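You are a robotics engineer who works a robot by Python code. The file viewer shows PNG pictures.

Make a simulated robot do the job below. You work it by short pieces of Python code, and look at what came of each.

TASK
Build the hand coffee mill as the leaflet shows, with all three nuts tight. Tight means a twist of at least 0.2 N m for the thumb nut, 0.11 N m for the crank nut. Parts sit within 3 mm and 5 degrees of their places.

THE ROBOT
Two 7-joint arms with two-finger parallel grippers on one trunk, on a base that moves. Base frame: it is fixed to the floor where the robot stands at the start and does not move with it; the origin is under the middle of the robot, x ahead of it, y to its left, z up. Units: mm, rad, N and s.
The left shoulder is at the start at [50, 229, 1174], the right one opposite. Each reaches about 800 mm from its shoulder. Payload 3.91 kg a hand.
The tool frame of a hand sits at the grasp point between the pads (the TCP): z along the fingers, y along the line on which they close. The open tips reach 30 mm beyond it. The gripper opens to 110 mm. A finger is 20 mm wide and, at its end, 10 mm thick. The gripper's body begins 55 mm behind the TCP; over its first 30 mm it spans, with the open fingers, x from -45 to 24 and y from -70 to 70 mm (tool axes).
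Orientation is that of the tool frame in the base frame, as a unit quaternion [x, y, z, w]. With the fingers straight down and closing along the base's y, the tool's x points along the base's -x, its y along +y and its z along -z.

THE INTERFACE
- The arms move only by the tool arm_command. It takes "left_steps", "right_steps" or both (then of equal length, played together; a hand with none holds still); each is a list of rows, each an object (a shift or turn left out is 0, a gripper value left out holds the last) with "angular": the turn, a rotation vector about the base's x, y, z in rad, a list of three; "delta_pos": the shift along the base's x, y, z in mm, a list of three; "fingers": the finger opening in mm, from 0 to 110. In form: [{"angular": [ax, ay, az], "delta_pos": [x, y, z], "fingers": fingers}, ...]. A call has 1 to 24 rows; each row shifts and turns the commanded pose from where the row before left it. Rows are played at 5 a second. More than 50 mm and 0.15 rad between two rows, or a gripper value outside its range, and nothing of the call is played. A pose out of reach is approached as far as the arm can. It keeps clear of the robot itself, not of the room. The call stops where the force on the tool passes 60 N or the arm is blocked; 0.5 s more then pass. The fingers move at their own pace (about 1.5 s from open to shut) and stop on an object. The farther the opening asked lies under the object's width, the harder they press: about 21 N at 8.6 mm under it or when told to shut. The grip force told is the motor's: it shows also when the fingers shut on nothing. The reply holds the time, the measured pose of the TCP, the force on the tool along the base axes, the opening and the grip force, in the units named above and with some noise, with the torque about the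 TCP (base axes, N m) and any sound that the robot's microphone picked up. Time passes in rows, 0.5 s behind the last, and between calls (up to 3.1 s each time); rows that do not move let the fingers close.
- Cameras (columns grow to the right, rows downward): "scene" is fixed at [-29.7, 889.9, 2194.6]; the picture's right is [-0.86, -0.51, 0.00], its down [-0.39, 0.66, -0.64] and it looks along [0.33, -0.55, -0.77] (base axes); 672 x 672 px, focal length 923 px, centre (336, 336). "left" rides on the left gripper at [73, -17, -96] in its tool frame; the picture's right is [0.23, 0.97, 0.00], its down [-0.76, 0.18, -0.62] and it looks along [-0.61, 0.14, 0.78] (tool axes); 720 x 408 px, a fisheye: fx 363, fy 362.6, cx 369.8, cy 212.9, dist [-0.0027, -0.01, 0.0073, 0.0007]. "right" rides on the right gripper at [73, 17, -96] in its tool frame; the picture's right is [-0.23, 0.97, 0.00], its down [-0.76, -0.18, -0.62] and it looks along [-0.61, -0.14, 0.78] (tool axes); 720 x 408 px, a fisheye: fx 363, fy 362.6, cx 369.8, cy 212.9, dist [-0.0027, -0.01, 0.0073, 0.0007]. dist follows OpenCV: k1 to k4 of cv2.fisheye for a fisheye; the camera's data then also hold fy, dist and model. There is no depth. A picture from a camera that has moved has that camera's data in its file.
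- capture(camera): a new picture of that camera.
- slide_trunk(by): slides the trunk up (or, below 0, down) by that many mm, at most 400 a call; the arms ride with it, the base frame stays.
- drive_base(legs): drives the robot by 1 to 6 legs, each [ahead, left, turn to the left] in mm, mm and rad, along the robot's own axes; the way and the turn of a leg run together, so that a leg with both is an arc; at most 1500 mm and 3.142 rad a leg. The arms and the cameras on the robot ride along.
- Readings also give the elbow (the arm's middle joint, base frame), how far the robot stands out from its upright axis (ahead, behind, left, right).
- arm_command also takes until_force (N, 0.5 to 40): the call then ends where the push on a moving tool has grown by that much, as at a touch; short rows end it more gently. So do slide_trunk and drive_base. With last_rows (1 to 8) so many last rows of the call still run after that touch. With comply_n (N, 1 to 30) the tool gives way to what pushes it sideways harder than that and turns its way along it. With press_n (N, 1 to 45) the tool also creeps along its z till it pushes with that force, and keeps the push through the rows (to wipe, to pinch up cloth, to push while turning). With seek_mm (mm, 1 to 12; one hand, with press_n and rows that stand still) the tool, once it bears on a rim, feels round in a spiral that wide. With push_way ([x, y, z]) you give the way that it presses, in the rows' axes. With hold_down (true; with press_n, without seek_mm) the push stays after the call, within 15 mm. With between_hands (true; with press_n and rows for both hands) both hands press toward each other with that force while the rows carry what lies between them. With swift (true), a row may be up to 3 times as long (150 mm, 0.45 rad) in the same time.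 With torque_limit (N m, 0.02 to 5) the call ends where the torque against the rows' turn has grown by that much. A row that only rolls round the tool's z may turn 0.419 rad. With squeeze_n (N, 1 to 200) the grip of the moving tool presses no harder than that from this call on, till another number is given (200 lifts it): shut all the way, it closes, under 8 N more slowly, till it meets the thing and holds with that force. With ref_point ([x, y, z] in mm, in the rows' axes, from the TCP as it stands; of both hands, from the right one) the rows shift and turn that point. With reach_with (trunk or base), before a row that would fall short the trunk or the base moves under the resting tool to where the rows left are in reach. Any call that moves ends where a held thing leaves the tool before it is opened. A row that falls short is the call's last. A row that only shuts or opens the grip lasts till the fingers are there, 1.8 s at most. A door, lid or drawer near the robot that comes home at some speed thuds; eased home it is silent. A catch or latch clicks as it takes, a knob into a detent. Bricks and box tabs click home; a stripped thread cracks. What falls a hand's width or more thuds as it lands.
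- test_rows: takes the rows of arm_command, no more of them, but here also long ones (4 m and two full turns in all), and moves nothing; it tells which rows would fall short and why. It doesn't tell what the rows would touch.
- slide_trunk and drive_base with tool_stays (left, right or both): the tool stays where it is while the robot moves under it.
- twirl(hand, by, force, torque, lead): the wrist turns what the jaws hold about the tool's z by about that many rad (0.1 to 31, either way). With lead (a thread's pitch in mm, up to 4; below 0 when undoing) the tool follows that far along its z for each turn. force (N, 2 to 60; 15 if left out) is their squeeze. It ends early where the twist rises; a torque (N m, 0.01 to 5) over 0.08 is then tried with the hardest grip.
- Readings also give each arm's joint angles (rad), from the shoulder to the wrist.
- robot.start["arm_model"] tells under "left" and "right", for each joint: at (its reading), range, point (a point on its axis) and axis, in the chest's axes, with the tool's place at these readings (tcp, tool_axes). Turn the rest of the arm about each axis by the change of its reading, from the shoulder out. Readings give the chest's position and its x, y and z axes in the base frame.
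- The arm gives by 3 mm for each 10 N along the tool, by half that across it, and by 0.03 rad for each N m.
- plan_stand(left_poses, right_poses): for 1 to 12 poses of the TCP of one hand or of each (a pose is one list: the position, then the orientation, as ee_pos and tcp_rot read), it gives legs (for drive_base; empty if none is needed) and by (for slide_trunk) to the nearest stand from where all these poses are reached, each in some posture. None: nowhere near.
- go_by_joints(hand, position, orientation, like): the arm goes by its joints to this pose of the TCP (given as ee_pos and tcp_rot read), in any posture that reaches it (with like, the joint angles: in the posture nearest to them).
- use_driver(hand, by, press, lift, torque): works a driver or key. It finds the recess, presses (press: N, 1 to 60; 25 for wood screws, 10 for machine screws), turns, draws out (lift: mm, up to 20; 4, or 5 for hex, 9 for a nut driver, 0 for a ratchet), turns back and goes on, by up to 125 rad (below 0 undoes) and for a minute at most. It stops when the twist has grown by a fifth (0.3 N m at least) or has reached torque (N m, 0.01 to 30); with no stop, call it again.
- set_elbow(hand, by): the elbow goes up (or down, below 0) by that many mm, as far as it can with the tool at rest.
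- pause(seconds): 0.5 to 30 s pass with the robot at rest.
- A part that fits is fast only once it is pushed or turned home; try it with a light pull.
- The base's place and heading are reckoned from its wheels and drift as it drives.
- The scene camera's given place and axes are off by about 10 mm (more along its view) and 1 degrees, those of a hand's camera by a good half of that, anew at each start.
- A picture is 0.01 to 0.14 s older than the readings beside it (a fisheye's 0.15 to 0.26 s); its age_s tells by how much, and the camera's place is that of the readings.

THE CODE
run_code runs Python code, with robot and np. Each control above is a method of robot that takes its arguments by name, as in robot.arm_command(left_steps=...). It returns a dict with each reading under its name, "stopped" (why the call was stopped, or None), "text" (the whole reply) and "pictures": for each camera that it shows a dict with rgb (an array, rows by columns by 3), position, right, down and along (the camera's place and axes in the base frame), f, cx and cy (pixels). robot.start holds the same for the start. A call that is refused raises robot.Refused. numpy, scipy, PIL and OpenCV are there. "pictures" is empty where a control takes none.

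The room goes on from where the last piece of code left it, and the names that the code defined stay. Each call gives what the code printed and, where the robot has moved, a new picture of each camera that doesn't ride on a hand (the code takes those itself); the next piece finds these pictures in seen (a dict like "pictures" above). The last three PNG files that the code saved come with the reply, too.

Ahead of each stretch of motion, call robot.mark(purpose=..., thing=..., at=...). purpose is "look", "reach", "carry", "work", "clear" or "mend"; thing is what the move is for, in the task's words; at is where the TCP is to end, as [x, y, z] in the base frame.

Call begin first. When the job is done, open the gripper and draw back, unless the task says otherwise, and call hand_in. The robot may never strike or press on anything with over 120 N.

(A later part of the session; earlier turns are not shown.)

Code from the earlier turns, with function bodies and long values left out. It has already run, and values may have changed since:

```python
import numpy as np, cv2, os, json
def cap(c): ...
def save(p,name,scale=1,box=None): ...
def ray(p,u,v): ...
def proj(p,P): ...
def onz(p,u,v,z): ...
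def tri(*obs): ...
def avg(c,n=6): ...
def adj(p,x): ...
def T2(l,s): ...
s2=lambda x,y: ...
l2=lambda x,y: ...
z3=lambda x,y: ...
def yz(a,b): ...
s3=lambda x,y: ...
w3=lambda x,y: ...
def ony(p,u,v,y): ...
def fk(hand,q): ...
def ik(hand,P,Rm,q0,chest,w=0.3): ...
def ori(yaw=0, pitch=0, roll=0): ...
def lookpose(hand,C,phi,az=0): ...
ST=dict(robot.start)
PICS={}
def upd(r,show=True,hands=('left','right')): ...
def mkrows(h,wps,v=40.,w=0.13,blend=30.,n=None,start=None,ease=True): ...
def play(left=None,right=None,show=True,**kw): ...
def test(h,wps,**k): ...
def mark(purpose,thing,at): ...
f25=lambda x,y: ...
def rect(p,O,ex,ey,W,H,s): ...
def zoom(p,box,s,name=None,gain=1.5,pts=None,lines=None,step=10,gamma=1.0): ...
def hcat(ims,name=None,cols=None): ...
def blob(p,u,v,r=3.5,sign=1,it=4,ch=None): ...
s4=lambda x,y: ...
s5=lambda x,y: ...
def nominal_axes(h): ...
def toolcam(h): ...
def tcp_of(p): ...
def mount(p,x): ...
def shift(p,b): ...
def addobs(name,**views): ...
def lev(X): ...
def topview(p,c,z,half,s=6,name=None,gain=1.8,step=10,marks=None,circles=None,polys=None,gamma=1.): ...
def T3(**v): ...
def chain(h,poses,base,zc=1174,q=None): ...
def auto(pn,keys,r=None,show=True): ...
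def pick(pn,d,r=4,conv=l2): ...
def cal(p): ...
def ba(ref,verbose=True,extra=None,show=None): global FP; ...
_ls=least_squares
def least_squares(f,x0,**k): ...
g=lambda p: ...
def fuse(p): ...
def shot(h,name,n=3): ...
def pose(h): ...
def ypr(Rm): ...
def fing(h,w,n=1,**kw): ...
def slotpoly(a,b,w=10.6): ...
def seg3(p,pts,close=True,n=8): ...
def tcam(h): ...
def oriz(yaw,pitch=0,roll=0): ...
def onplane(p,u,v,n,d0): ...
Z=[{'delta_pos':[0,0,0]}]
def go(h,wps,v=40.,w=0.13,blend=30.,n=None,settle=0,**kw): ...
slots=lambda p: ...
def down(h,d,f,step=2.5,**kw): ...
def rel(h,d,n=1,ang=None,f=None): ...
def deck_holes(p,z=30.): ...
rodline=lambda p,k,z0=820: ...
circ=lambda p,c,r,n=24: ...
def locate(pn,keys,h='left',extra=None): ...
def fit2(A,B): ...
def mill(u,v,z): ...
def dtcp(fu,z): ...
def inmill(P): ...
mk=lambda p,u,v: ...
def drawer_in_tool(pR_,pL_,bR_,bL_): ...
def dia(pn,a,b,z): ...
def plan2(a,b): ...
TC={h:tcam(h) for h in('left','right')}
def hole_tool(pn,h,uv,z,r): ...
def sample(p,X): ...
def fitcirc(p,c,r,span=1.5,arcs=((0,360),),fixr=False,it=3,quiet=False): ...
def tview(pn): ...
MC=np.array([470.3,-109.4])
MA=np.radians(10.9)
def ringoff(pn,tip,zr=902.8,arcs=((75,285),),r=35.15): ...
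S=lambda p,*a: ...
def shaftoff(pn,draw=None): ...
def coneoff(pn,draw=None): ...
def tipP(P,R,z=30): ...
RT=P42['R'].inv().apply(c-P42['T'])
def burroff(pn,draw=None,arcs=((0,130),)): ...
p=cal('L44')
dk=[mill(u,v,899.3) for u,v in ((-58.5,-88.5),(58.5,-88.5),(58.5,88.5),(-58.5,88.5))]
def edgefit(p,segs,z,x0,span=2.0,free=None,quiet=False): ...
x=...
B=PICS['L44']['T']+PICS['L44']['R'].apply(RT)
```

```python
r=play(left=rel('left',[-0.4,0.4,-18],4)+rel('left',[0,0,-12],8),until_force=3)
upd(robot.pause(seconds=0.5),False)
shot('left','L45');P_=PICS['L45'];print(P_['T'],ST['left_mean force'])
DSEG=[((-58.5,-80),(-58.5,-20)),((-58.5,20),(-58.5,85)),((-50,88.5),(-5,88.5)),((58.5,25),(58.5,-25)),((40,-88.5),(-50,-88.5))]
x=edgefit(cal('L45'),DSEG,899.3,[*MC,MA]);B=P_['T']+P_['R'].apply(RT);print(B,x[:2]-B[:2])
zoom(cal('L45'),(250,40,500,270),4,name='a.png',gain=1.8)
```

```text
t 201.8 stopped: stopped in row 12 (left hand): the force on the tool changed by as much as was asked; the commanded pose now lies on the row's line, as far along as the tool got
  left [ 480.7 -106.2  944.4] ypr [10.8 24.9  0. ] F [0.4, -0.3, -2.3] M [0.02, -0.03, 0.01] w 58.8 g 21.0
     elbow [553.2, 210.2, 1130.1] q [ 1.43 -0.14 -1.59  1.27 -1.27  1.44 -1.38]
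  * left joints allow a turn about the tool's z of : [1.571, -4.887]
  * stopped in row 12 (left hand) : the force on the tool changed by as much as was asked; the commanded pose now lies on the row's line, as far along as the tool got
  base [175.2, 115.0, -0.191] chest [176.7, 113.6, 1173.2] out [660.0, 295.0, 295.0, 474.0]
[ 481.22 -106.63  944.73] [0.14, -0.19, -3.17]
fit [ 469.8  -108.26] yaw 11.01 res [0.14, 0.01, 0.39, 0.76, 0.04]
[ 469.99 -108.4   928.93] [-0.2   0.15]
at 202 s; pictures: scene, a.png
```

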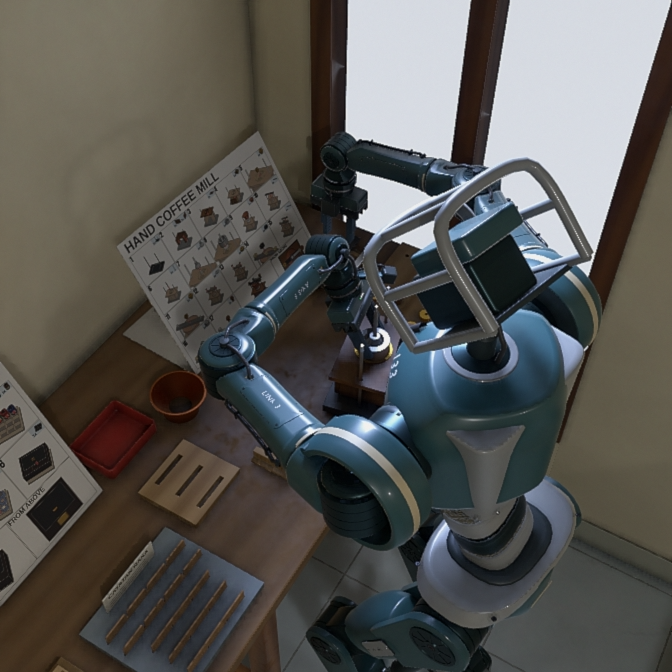

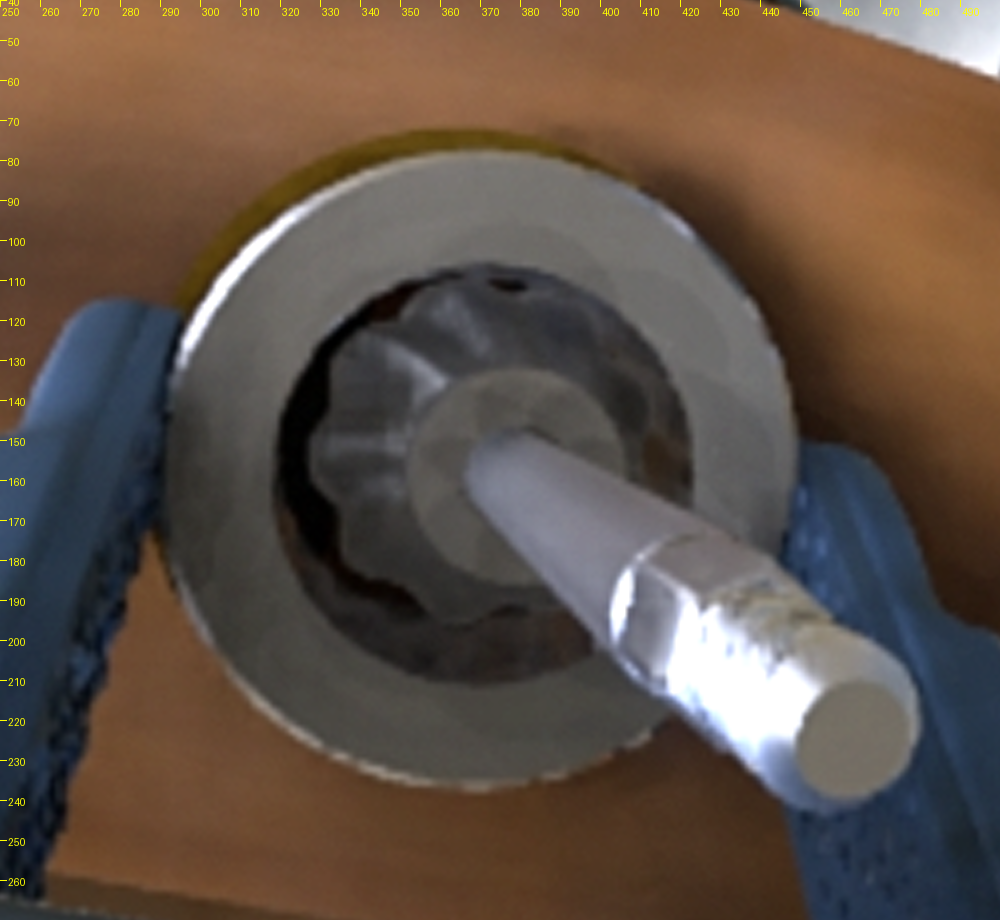

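```python
T0,R0=pose('left')
HP=np.array([752,130,848.]);Rh=ori(100.9,0,0);Ph=tipP(HP-[0,0,11],Rh)
wps=[(T0+[12,2,45],None,76),(T0+[70,20,100],ori(15,-22,0),110),([690,70,1000],ori(80,-6,0),110),(Ph+[0,0,70],Rh,110),(Ph+[0,0,40],Rh,110)]
r=test('left',wps)
if 'every row' in r['text']:
    mark('clear','ring burr',T0+[70,20,100])
    play(left=[{'fingers':72.}]*2,show=False)
    shot('left','L46',n=1)
    mark('reach','hopper',Ph)
    go('left',wps,settle=2)
    shot('left','L47');p=cal('L47')
    c,r_=fitcirc(p,HP,52.5,span=1.5,arcs=((100,280),(-60,80)))
    zoom(p,(0,0,720,408),2,name='a.png',gain=2,step=50,lines=[circ(p,c,r_,60),circ(p,[c[0],c[1],799.5],34,60)])
    zoom(cal('L46'),(250,40,500,270),4,name='b.png',gain=1.8)
```

```text
every row is in reach
t 207.0 stopped: None
  left [751.8 128.3 908.1] ypr [101.2   0.2   0. ] F [-0.3, 0.2, 0.5] M [-0.03, 0.01, -0.02] w 109.3 g 0.0
     elbow [580.8, 367.2, 1159.9] q [ 1.53  0.38 -1.77  1.2  -1.52  1.35 -0.37]
  * left_mean force : [-0.01, 0.21, -0.68]
  * right_mean force : [0.05, -0.4, 0.02]
  * left joints allow a turn about the tool's z of : [2.618, -3.316]
  base [175.2, 115.0, -0.191] chest [176.5, 112.7, 1176.3] out [660.0, 295.0, 395.0, 474.0]
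circle [750.87 130.23 848.  ] r 51.39 n 80 med 0.22
at 207 s; pictures: scene, a.png, b.png
```

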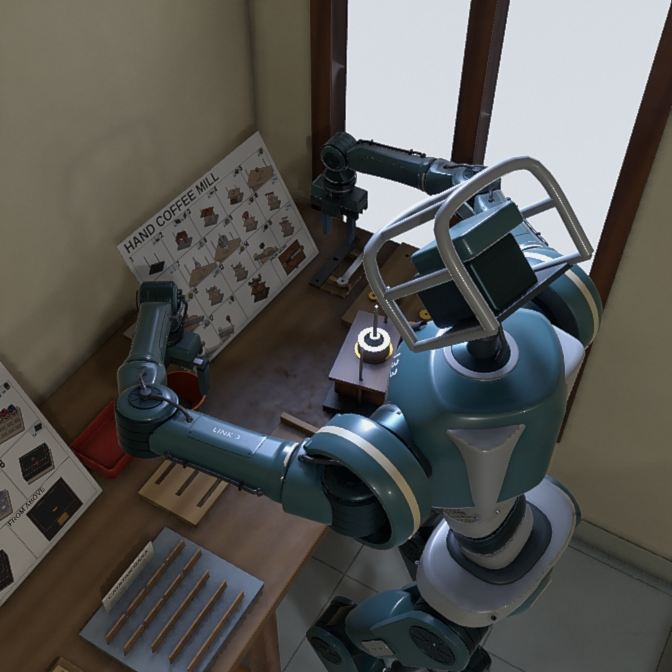

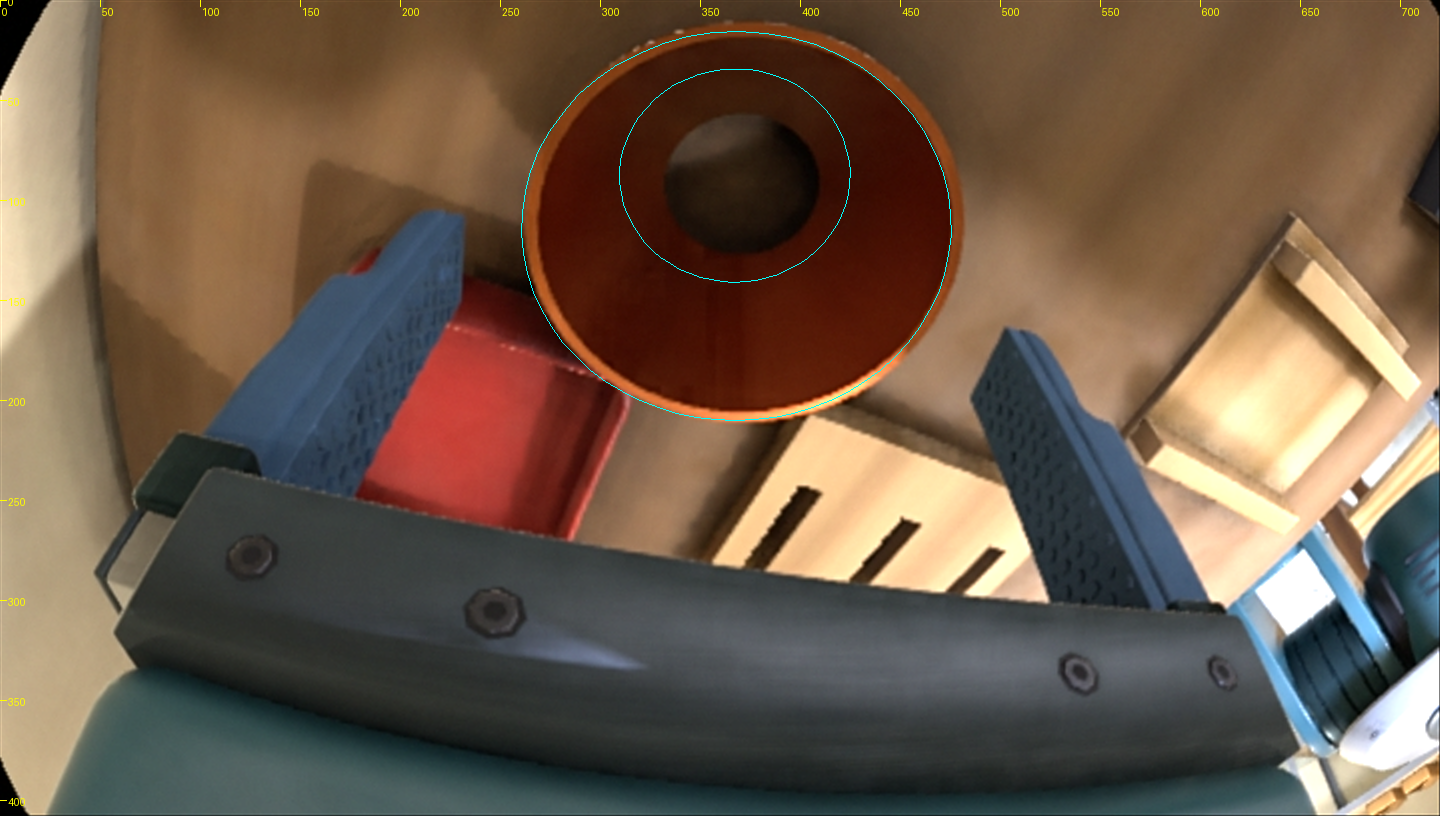

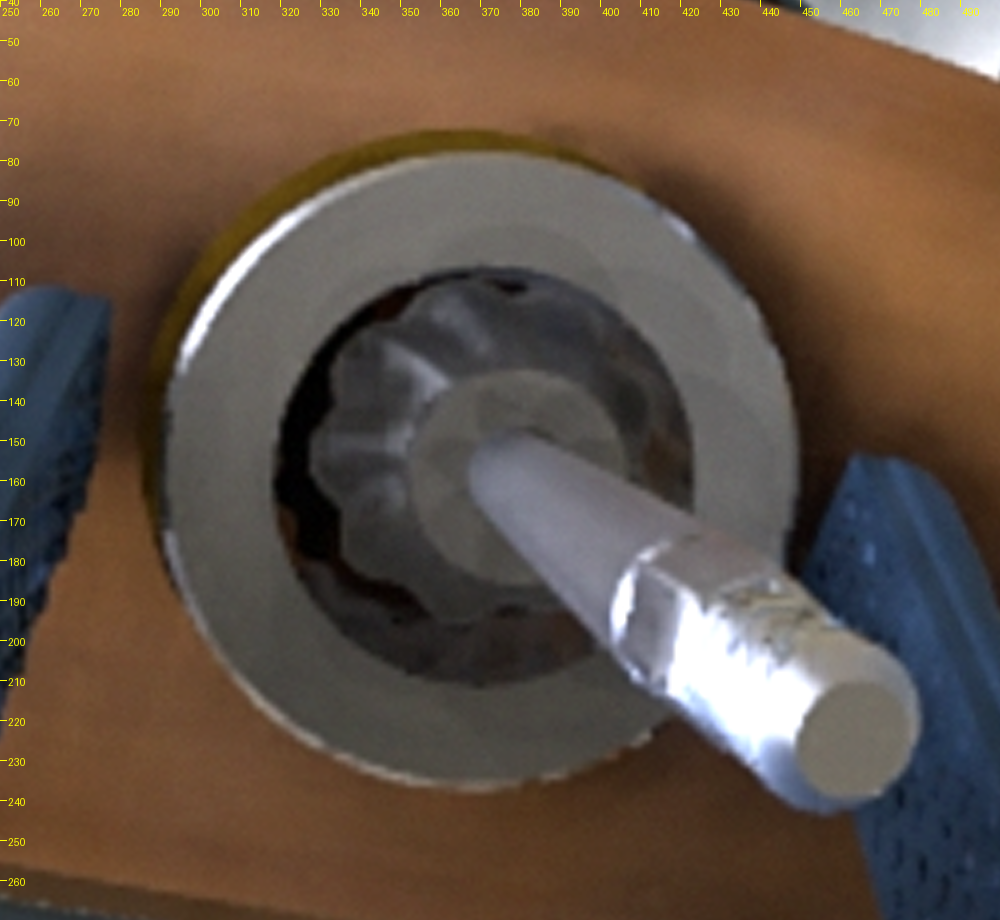

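```python
p=cal('L47')
def circ3(p,uvs,z):
    Q=np.array([onz(p,u,v,z)[:2] for u,v in uvs]);s=_ls(lambda x:np.linalg.norm(Q-x[:2],axis=1)-x[2],np.r_[Q.mean(0),30]);return np.r_[s.x[:2],z],s.x[2]
ci,ri=circ3(p,[(269,110),(476,110),(372,18),(372,205)],848);print(ci,ri)
ci,ri=fitcirc(p,ci,ri,span=1.0)
co,ro=fitcirc(p,ci,ri+2.8,span=1.0)
cb,rb=fitcirc(p,[ci[0],ci[1],806],22,span=2.0)
for z in (846,848,850):
    for k,arcs in [('L47',((0,360),)),('L40',((50,310),)),('L2',((0,360),)),('L14',((130,290),))]:
        q=cal(k);print(k,z,end=' ');fitcirc(q,onz(q,*proj(q,ci),z),ri,span=1.3,arcs=arcs)
zoom(p,(250,0,500,225),4,name='a.png',gain=2,lines=[circ(p,ci,ri,60),circ(p,co,ro,60),circ(p,cb,rb,60)])
```

```text
[749.5  128.12 848.  ] 49.16837326901064
circle [749.57 128.39 848.  ] r 49.19 n 90 med 0.05
circle [749.58 128.64 848.  ] r 52.60 n 90 med 0.13
circle [749.53 128.73 806.  ] r 21.92 n 90 med 0.12
L47 846 circle [749.14 129.2  846.  ] r 49.82 n 90 med 0.06
L40 846 circle [751.73 128.24 846.  ] r 49.87 n 65 med 0.21
L2 846 circle [752.28 128.76 846.  ] r 50.46 n 90 med 0.15
L14 846 circle [754.6  129.87 846.  ] r 49.58 n 38 med 0.03
L47 848 circle [749.57 128.4  848.  ] r 49.19 n 90 med 0.06
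L40 848 circle [750.   127.88 848.  ] r 49.62 n 65 med 0.29
L2 848 circle [750.6  128.42 848.  ] r 50.39 n 90 med 0.14
L14 848 circle [751.03 128.37 848.  ] r 51.72 n 38 med 0.06
L47 850 circle [750.   127.58 850.  ] r 48.56 n 90 med 0.06
L40 850 circle [748.33 127.71 850.  ] r 49.58 n 65 med 0.24
L2 850 circle [749.   128.02 850.  ] r 50.17 n 90 med 0.12
L14 850 circle [748.54 127.26 850.  ] r 51.32 n 37 med 0.05
at 207 s; pictures: a.png
```

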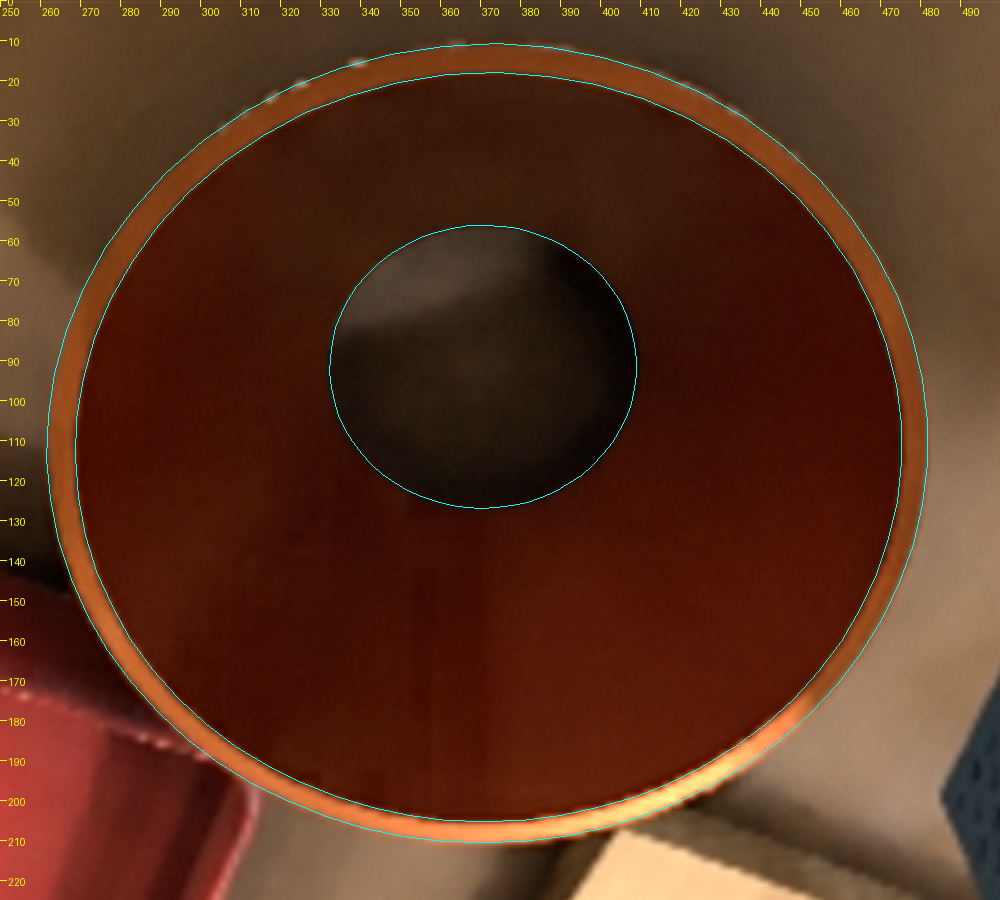

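```python
T0=PICS['L47']['T'];print(T0)
d=np.array([749.6,128.4,883])-T0;d[:2]*=0.9
play(left=rel('left',d,3)+Z*2)
def hopoff(pn,z=848.5):
    P_=PICS[pn];p=cal(P_);ci,ri=fitcirc(p,[749.6,128.4,z],49.1,span=1.5,arcs=((35,170),(215,345)))
    t=P_['R'].inv().apply(ci-P_['T']);print('TCP',P_['T'],'hopper in tool',t);return ci,t
shot('left','L48');ci,t=hopoff('L48')
```

```text
[751.85 129.2  908.28]
t 208.1 stopped: None
  left [749.2 128.7 881.1] ypr [101.1   0.2   0. ] F [-0.2, -0.3, -0.1] M [0.0, -0.01, -0.04] w 109.3 g 0.2
     elbow [578.3, 366.3, 1148.2] q [ 1.49  0.37 -1.79  1.18 -1.55  1.31 -0.37]
  * left_mean force : [0.31, -0.13, -0.16]
  * right_mean force : [0.01, 0.65, 0.02]
  * left joints allow a turn about the tool's z of : [2.618, -3.316]
  base [175.2, 115.0, -0.191] chest [176.5, 112.7, 1176.3] out [660.0, 295.0, 393.0, 474.0]
circle [748.94 128.06 848.5 ] r 49.17 n 67 med 0.05
TCP [748.44 128.5  881.16] hopper in tool [ 0.43 -0.41 32.66]
at 208 s; pictures: scene
```

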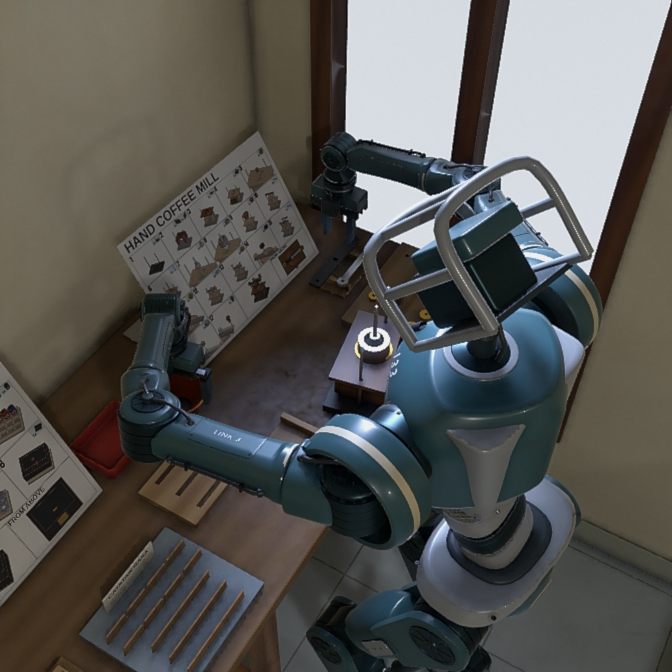

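```python
r=play(left=rel('left',[0.3,-0.2,-16],4),until_force=4)
if not r['stopped']:
    play(left=[{'fingers':0.}]+Z)
    shot('left','L49');ci,t=hopoff('L49')
    zoom(cal('L49'),(180,0,560,280),3,name='a.png',gain=2,lines=[circ(cal('L49'),ci,49.1,60)])
```

```text
t 209.4 stopped: None
  left [749.2 128.7 863.4] ypr [101.1   0.2  -0.1] F [0.5, -0.2, 0.5] M [0.0, -0.01, -0.01] w 109.3 g 0.1
     elbow [578.2, 361.4, 1136.8] q [ 1.46  0.36 -1.8   1.15 -1.56  1.28 -0.38]
  * left joints allow a turn about the tool's z of : [2.618, -3.316]
  base [175.2, 115.0, -0.191] chest [176.5, 112.6, 1176.3] out [660.0, 295.0, 389.0, 474.0]
t 210.4 stopped: None
  left [749.2 128.7 863.4] ypr [101.1   0.2   0. ] F [1.1, -0.2, -0.9] M [-0.03, 0.03, 0.03] w 101.0 g 20.6
     elbow [578.2, 361.4, 1136.8] q [ 1.46  0.36 -1.8   1.15 -1.56  1.28 -0.38]
  * left_mean force : [0.06, -0.46, -0.13]
  * right_mean force : [0.15, 0.04, 0.04]
  * left joints allow a turn about the tool's z of : [2.618, -3.316]
  base [175.2, 115.0, -0.191] chest [176.6, 112.7, 1176.3] out [660.0, 295.0, 389.0, 474.0]
circle [748.28 128.97 848.5 ] r 49.61 n 67 med 0.04
TCP [748.72 128.11 864.46] hopper in tool [-0.98  0.28 15.95]
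at 210 s; pictures: scene, a.png
```

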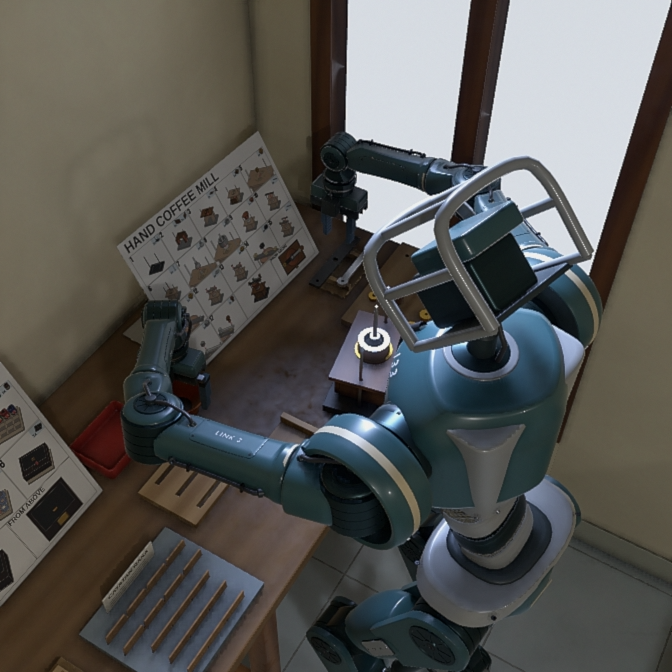

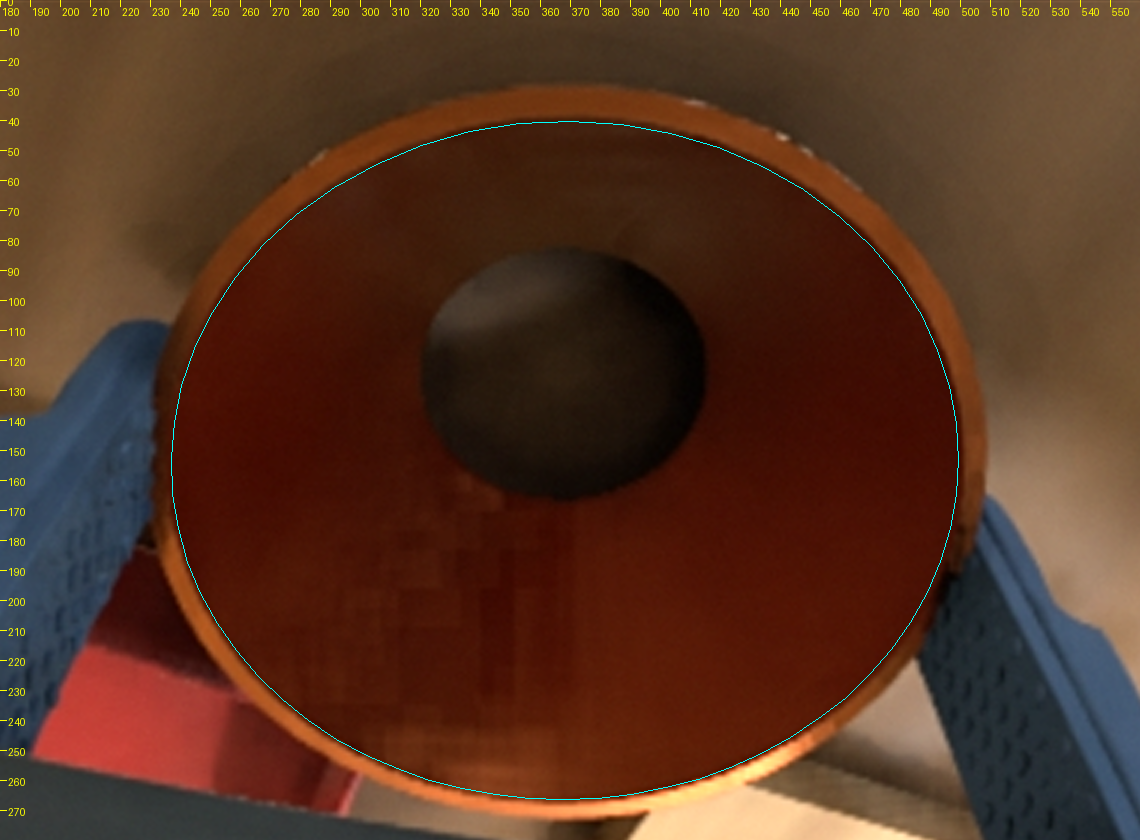

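```python
P49=PICS['L49'];p=cal('L49')
ci,ri=fitcirc(p,[748.5,128.6,849.4],49.15,span=1.5);cb,rb=fitcirc(p,[ci[0],ci[1],807],21.8,span=2)
HT=P49['R'].inv().apply(ci-P49['T']);HB=P49['R'].inv().apply(cb-P49['T']);print(HT,HB);Rh=P49['R']
Pm=np.array([470.0,-109.3,972.])-Rh.apply(HT);print(Pm)
T0,_=pose('left')
wps=[(T0+[-3,-3,70],None,None),([640,30,1075],None,None),(Pm+[25,22,125],None,None),(Pm+[0,0,118],None,None),(Pm+[0,0,106],None,None)]
r=test('left',wps)
if 'every row' in r['text']:
    mark('carry','hopper',Pm)
    go('left',wps,settle=2)
    shot('left','L50');p=cal('L50');P_=PICS['L50']
    zoom(p,(0,0,720,408),2,name='a.png',gain=1.6,step=50,lines=[circ(p,P_['T']+P_['R'].apply(HT),49.15,60),circ(p,P_['T']+P_['R'].apply(HB),rb,60),seg3(p,dk),circ(p,mill(0,0,1017),2.5)])
```

```text
circle [748.5  128.43 849.4 ] r 49.20 n 90 med 0.04
circle [748.28 129.08 807.  ] r 21.90 n 90 med 0.12
[-0.4   0.16 15.06] [-1.22  0.28 57.45]
[ 470.22 -109.61  987.06]
every row is in reach
t 214.0 stopped: None
  left [ 470.1 -110.2 1092.3] ypr [101.1   0.2   0. ] F [-0.3, 0.1, -1.4] M [0.01, -0.03, -0.04] w 100.9 g 20.9
     elbow [527.6, 187.1, 1271.6] q [ 1.91 -0.23 -1.54  1.4  -1.24  1.57  0.44]
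  * left_mean force : [0.06, 0.07, -1.81]
  * right_mean force : [0.12, -0.07, -0.41]
  * left joints allow a turn about the tool's z of : [3.491, -2.793]
  base [175.2, 115.0, -0.191] chest [176.6, 112.7, 1173.2] out [660.0, 295.0, 295.0, 474.0]
at 214 s; pictures: scene, a.png
```

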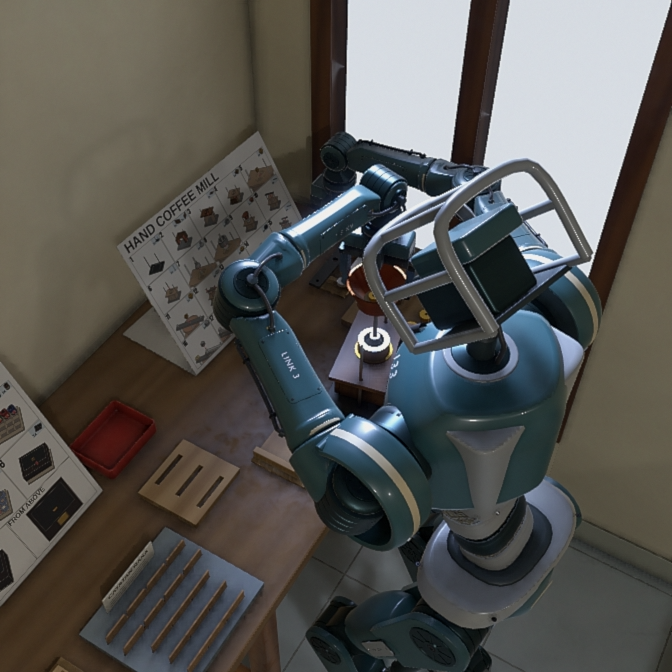

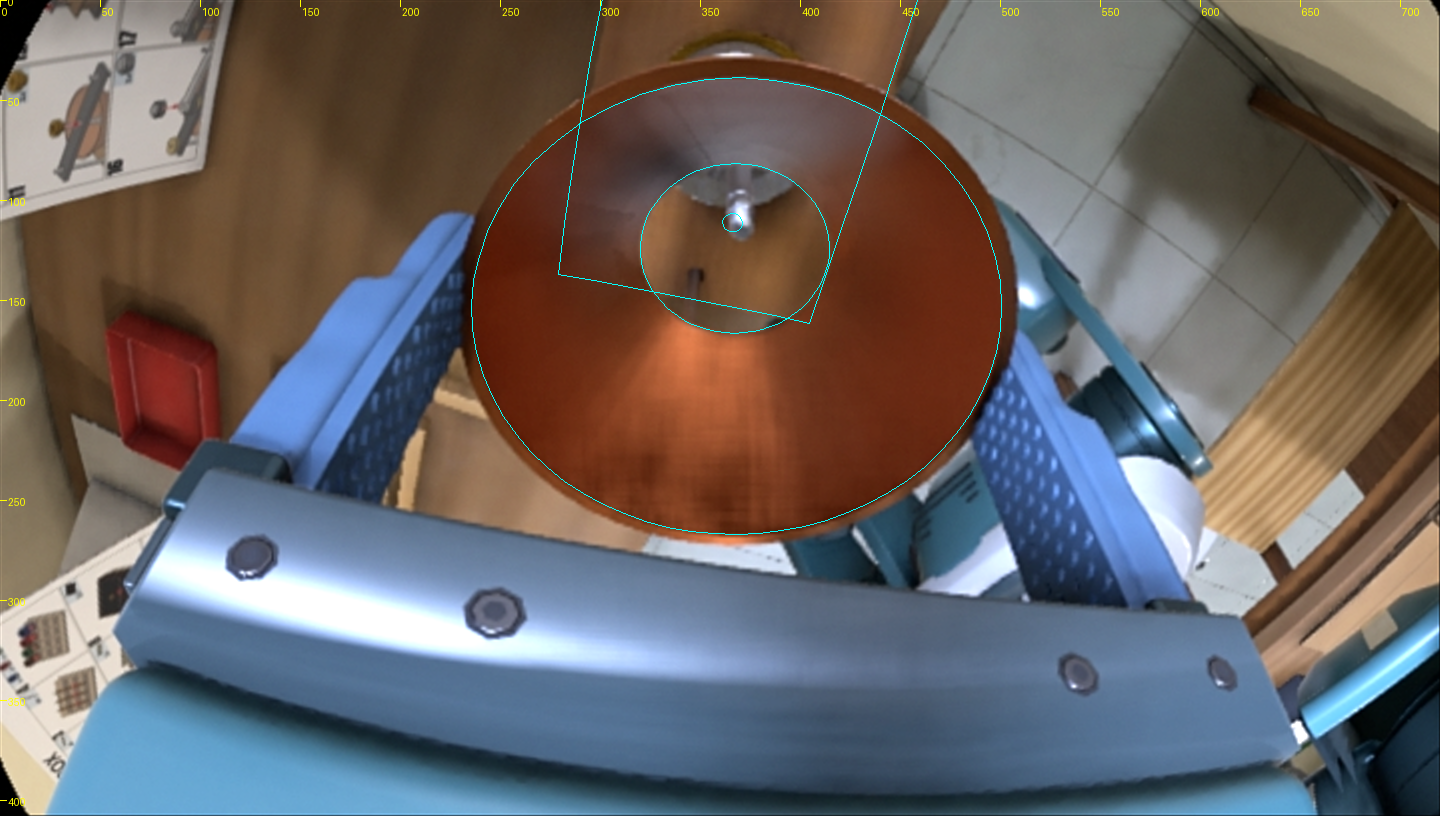

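```python
play(left=rel('left',[0,0,-12],1)+rel('left',[0,0,-66],3)+rel('left',[0,0,-12],2)+Z*2)
def hop2(pn,draw=None):
    P_=PICS[pn];p=cal(P_)
    B=P_['T']+P_['R'].apply(HB);Tt=P_['T']+P_['R'].apply(HT)
    ct,_=fitcirc(p,Tt,49.2,span=1.0)
    cb,_=fitcirc(p,B,21.9,span=1.0)
    x=edgefit(p,[((-58.5,-55),(-58.5,-25)),((58.5,-25),(58.5,-55))],899.3,[*MC,MA],quiet=False)
    print('TCP',P_['T'],'pred',Tt,B)
    if draw: zoom(p,(200,0,540,280),4,name=draw,gain=1.8,lines=[circ(p,cb,21.9,60),circ(p,[470,-109.3,929.3],19.4,60),circ(p,[470,-109.3,939.7],9.14,60),circ(p,[470,-109.3,1017],2.5),seg3(p,dk)])
shot('left','L51');hop2('L51','a.png')
```

```text
t 215.7 stopped: None
  left [ 470.9 -109.  1004.8] ypr [101.1   0.2   0. ] F [-0.6, -0.5, -1.4] M [0.01, -0.03, 0.02] w 100.9 g 20.5
     elbow [535.2, 180.2, 1235.7] q [ 1.78 -0.24 -1.69  1.46 -1.35  1.43  0.48]
  * left_mean force : [0.07, -0.01, -1.31]
  * right_mean force : [-0.17, -0.05, 0.17]
  * left joints allow a turn about the tool's z of : [3.491, -2.618]
  base [175.2, 115.0, -0.191] chest [176.6, 112.7, 1173.2] out [660.0, 295.0, 295.0, 474.0]
circle [ 470.43 -108.36  989.38] r 49.34 n 90 med 0.06
circle [ 470.17 -107.58  946.98] r 21.83 n 90 med 0.09
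fit [462.5  -75.76] yaw 11.27 res [0.47, 0.03]
TCP [ 470.74 -108.7  1004.44] pred [ 470.52 -108.38  989.38] [ 470.31 -107.71  946.98]
at 216 s; pictures: scene, a.png
```

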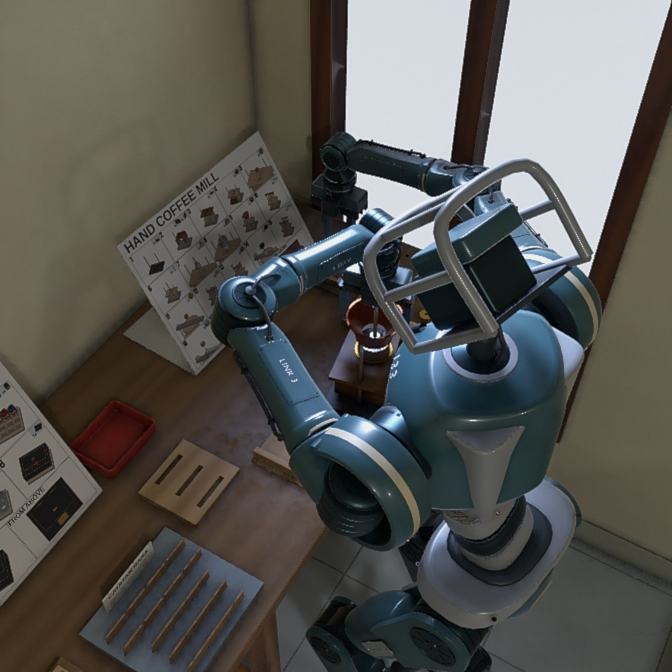

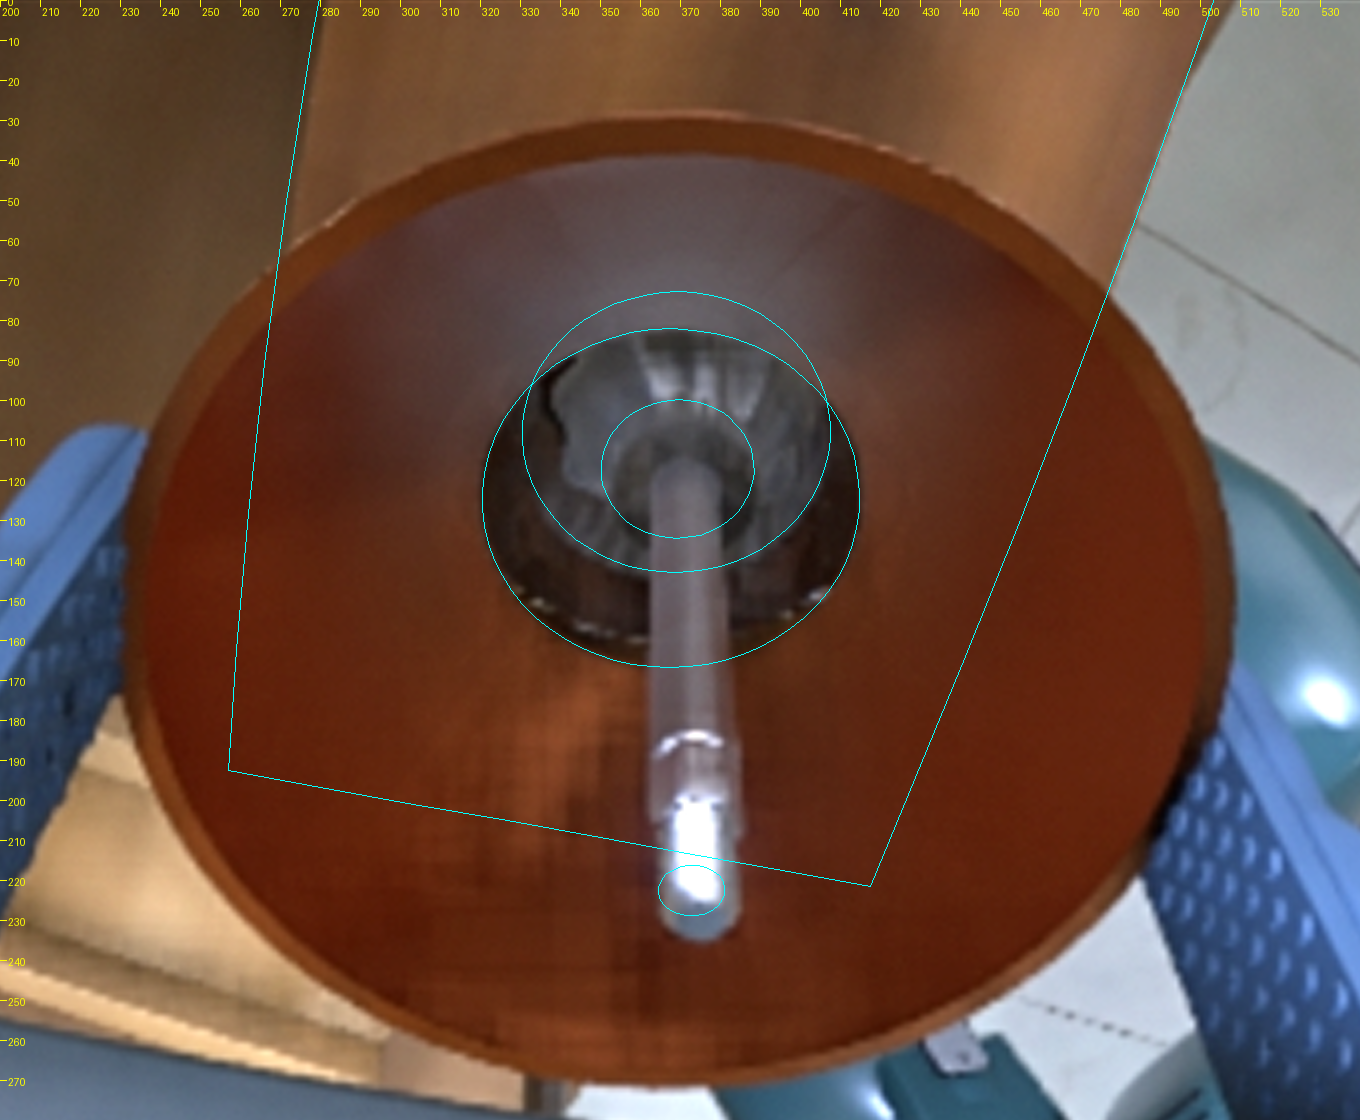

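```python
p=cal('L51');cr,_=fitcirc(p,[469.6,-109.3,929.3],19.45,span=1.5,arcs=((10,80),(120,200)),fixr=True)
cn,_=fitcirc(p,[469.6,-109.3,939.7],9.14,span=1.5,arcs=((-180,60),),fixr=True)
d=np.array([469.6,-109.3])*0.4+cr[:2]*0.6-[470.45,-108.3];print(d)
r=play(left=rel('left',[d[0],d[1],-5],2)+rel('left',[0,0,-18],12),until_force=3)
upd(robot.pause(seconds=0.5),False)
shot('left','L52');print(ST['left_mean force']);hop2('L52','a.png')
```

```text
circle [ 469.85 -108.05  929.3 ] r 19.45 n 38 med 0.15
circle [ 469.68 -109.96  939.7 ] r 9.14 n 60 med 0.15
[-0.7  -0.25]
t 218.9 stopped: stopped in row 13 (left hand): the force on the tool changed by as much as was asked; the commanded pose now lies on the row's line, as far along as the tool got
  left [ 470.3 -108.6  985.6] ypr [101.1   0.2  -0.1] F [-0.9, 0.4, 1.0] M [-0.01, -0.03, -0.02] w 100.9 g 20.7
     elbow [538.1, 181.6, 1221.7] q [ 1.75 -0.24 -1.72  1.46 -1.38  1.4   0.49]
  * left joints allow a turn about the tool's z of : [3.491, -2.618]
  * stopped in row 13 (left hand) : the force on the tool changed by as much as was asked; the commanded pose now lies on the row's line, as far along as the tool got
  base [175.2, 115.0, -0.191] chest [176.6, 112.8, 1173.1] out [660.0, 295.0, 295.0, 474.0]
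[-0.26, 0.27, -0.29]
circle [ 470.73 -108.27  971.28] r 49.30 n 90 med 0.05
circle [ 470.52 -107.47  928.88] r 21.81 n 90 med 0.10
fit [ 472.14 -124.77] yaw 12.52 res [0.15, 0.57]
TCP [ 470.97 -108.54  986.34] pred [ 470.78 -108.24  971.28] [ 470.64 -107.64  928.88]
at 219 s; pictures: scene, a.png
```

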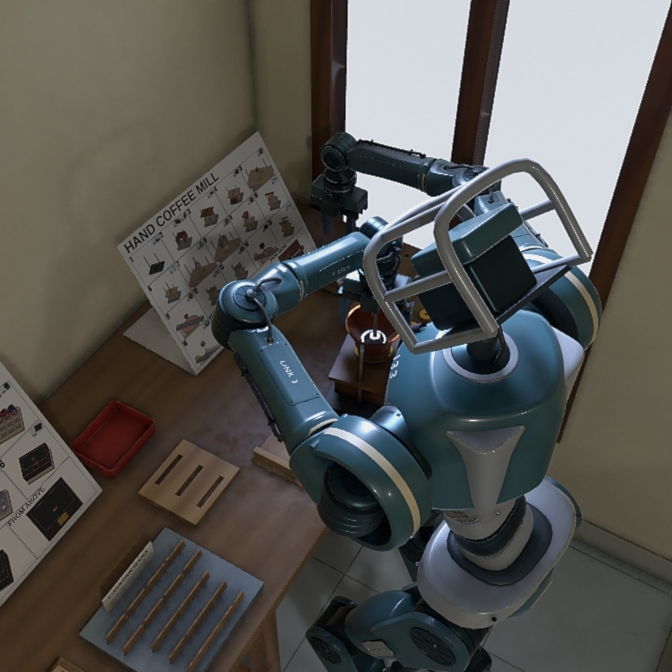

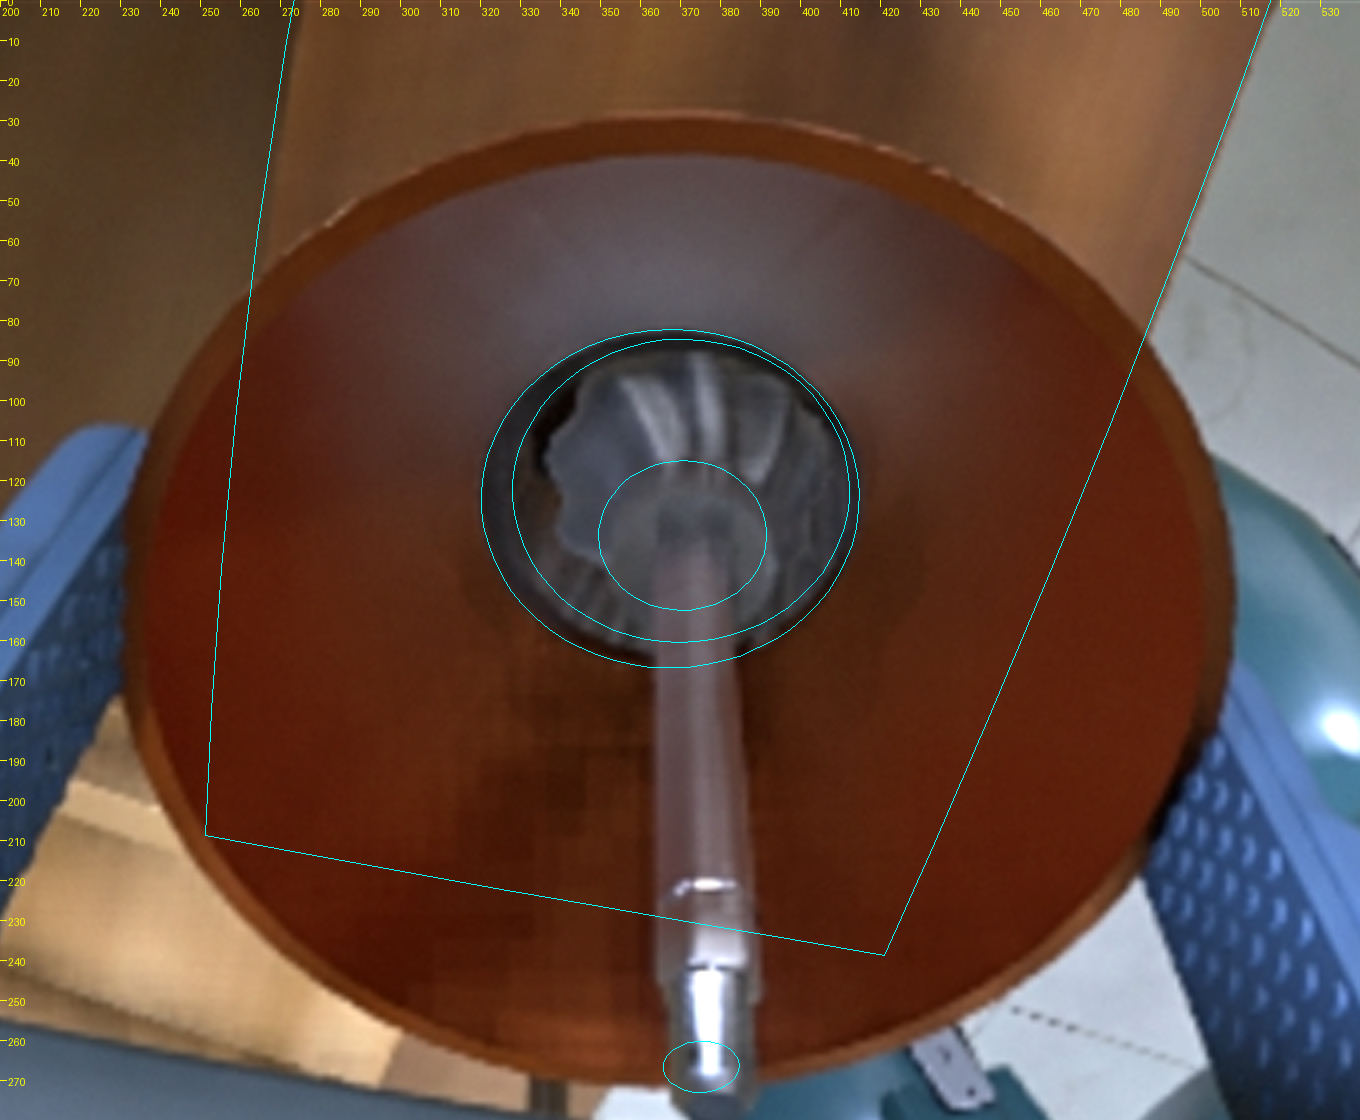

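```python
T0,R0=pose('left')
Rp=ori(22,-8,0);Pp=mill(25,240,1075)
def camat(h,T,R):
    c=TC[h];q=dict(c);q['position']=T+R.apply(c['position'])
    for k in ('right','down','along'): q[k]=R.apply(c[k])
    return q
q=camat('left',Pp,Rp);print(inmill(q['position']),proj(q,np.array([mill(0,75,994.5),mill(0,0,1017),mill(0,-75,994.5),mill(0,75,970)])))
wps=[(T0+[0,0,55],None,110),(mill(10,110,1070),ori(75,-3,0),40),(Pp,Rp,30)]
r=test('left',wps)
if 'every row' in r['text']:
    mark('clear','hopper',Pp)
    play(left=[{'fingers':110.}]*2,show=False)
    shot('left','L53',n=1)
    go('left',wps,settle=2)
    shot('left','L54');zoom(cal('L54'),(0,0,720,408),2,name='a.png',gain=1.6,step=50)
    zoom(cal('L53'),(200,0,540,290),3,name='b.png',gain=1.8)
```

```text
[ -25.57  211.87 1179.09] [[107.66  -6.95]
 [  1.72 -20.39]
 [-30.37 -30.02]
 [130.19  -7.41]]
every row is in reach
t 223.4 stopped: None
  left [ 449.1  130.1 1073.2] ypr [22.   7.8  0.1] F [-0.3, -0.7, -0.2] M [0.01, 0.0, -0.02] w 29.1 g 0.2
     elbow [559.9, 421.0, 1214.3] q [ 1.71  0.56 -1.36  2.28 -1.19  1.62 -0.81]
  * left_mean force : [0.28, 0.08, 0.45]
  * right_mean force : [-0.11, -0.05, -0.14]
  * left joints allow a turn about the tool's z of : [2.269, -4.887]
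  base [175.2, 115.0, -0.191] chest [176.6, 112.6, 1173.7] out [660.0, 295.0, 439.0, 475.0]
at 223 s; pictures: scene, a.png, b.png
```

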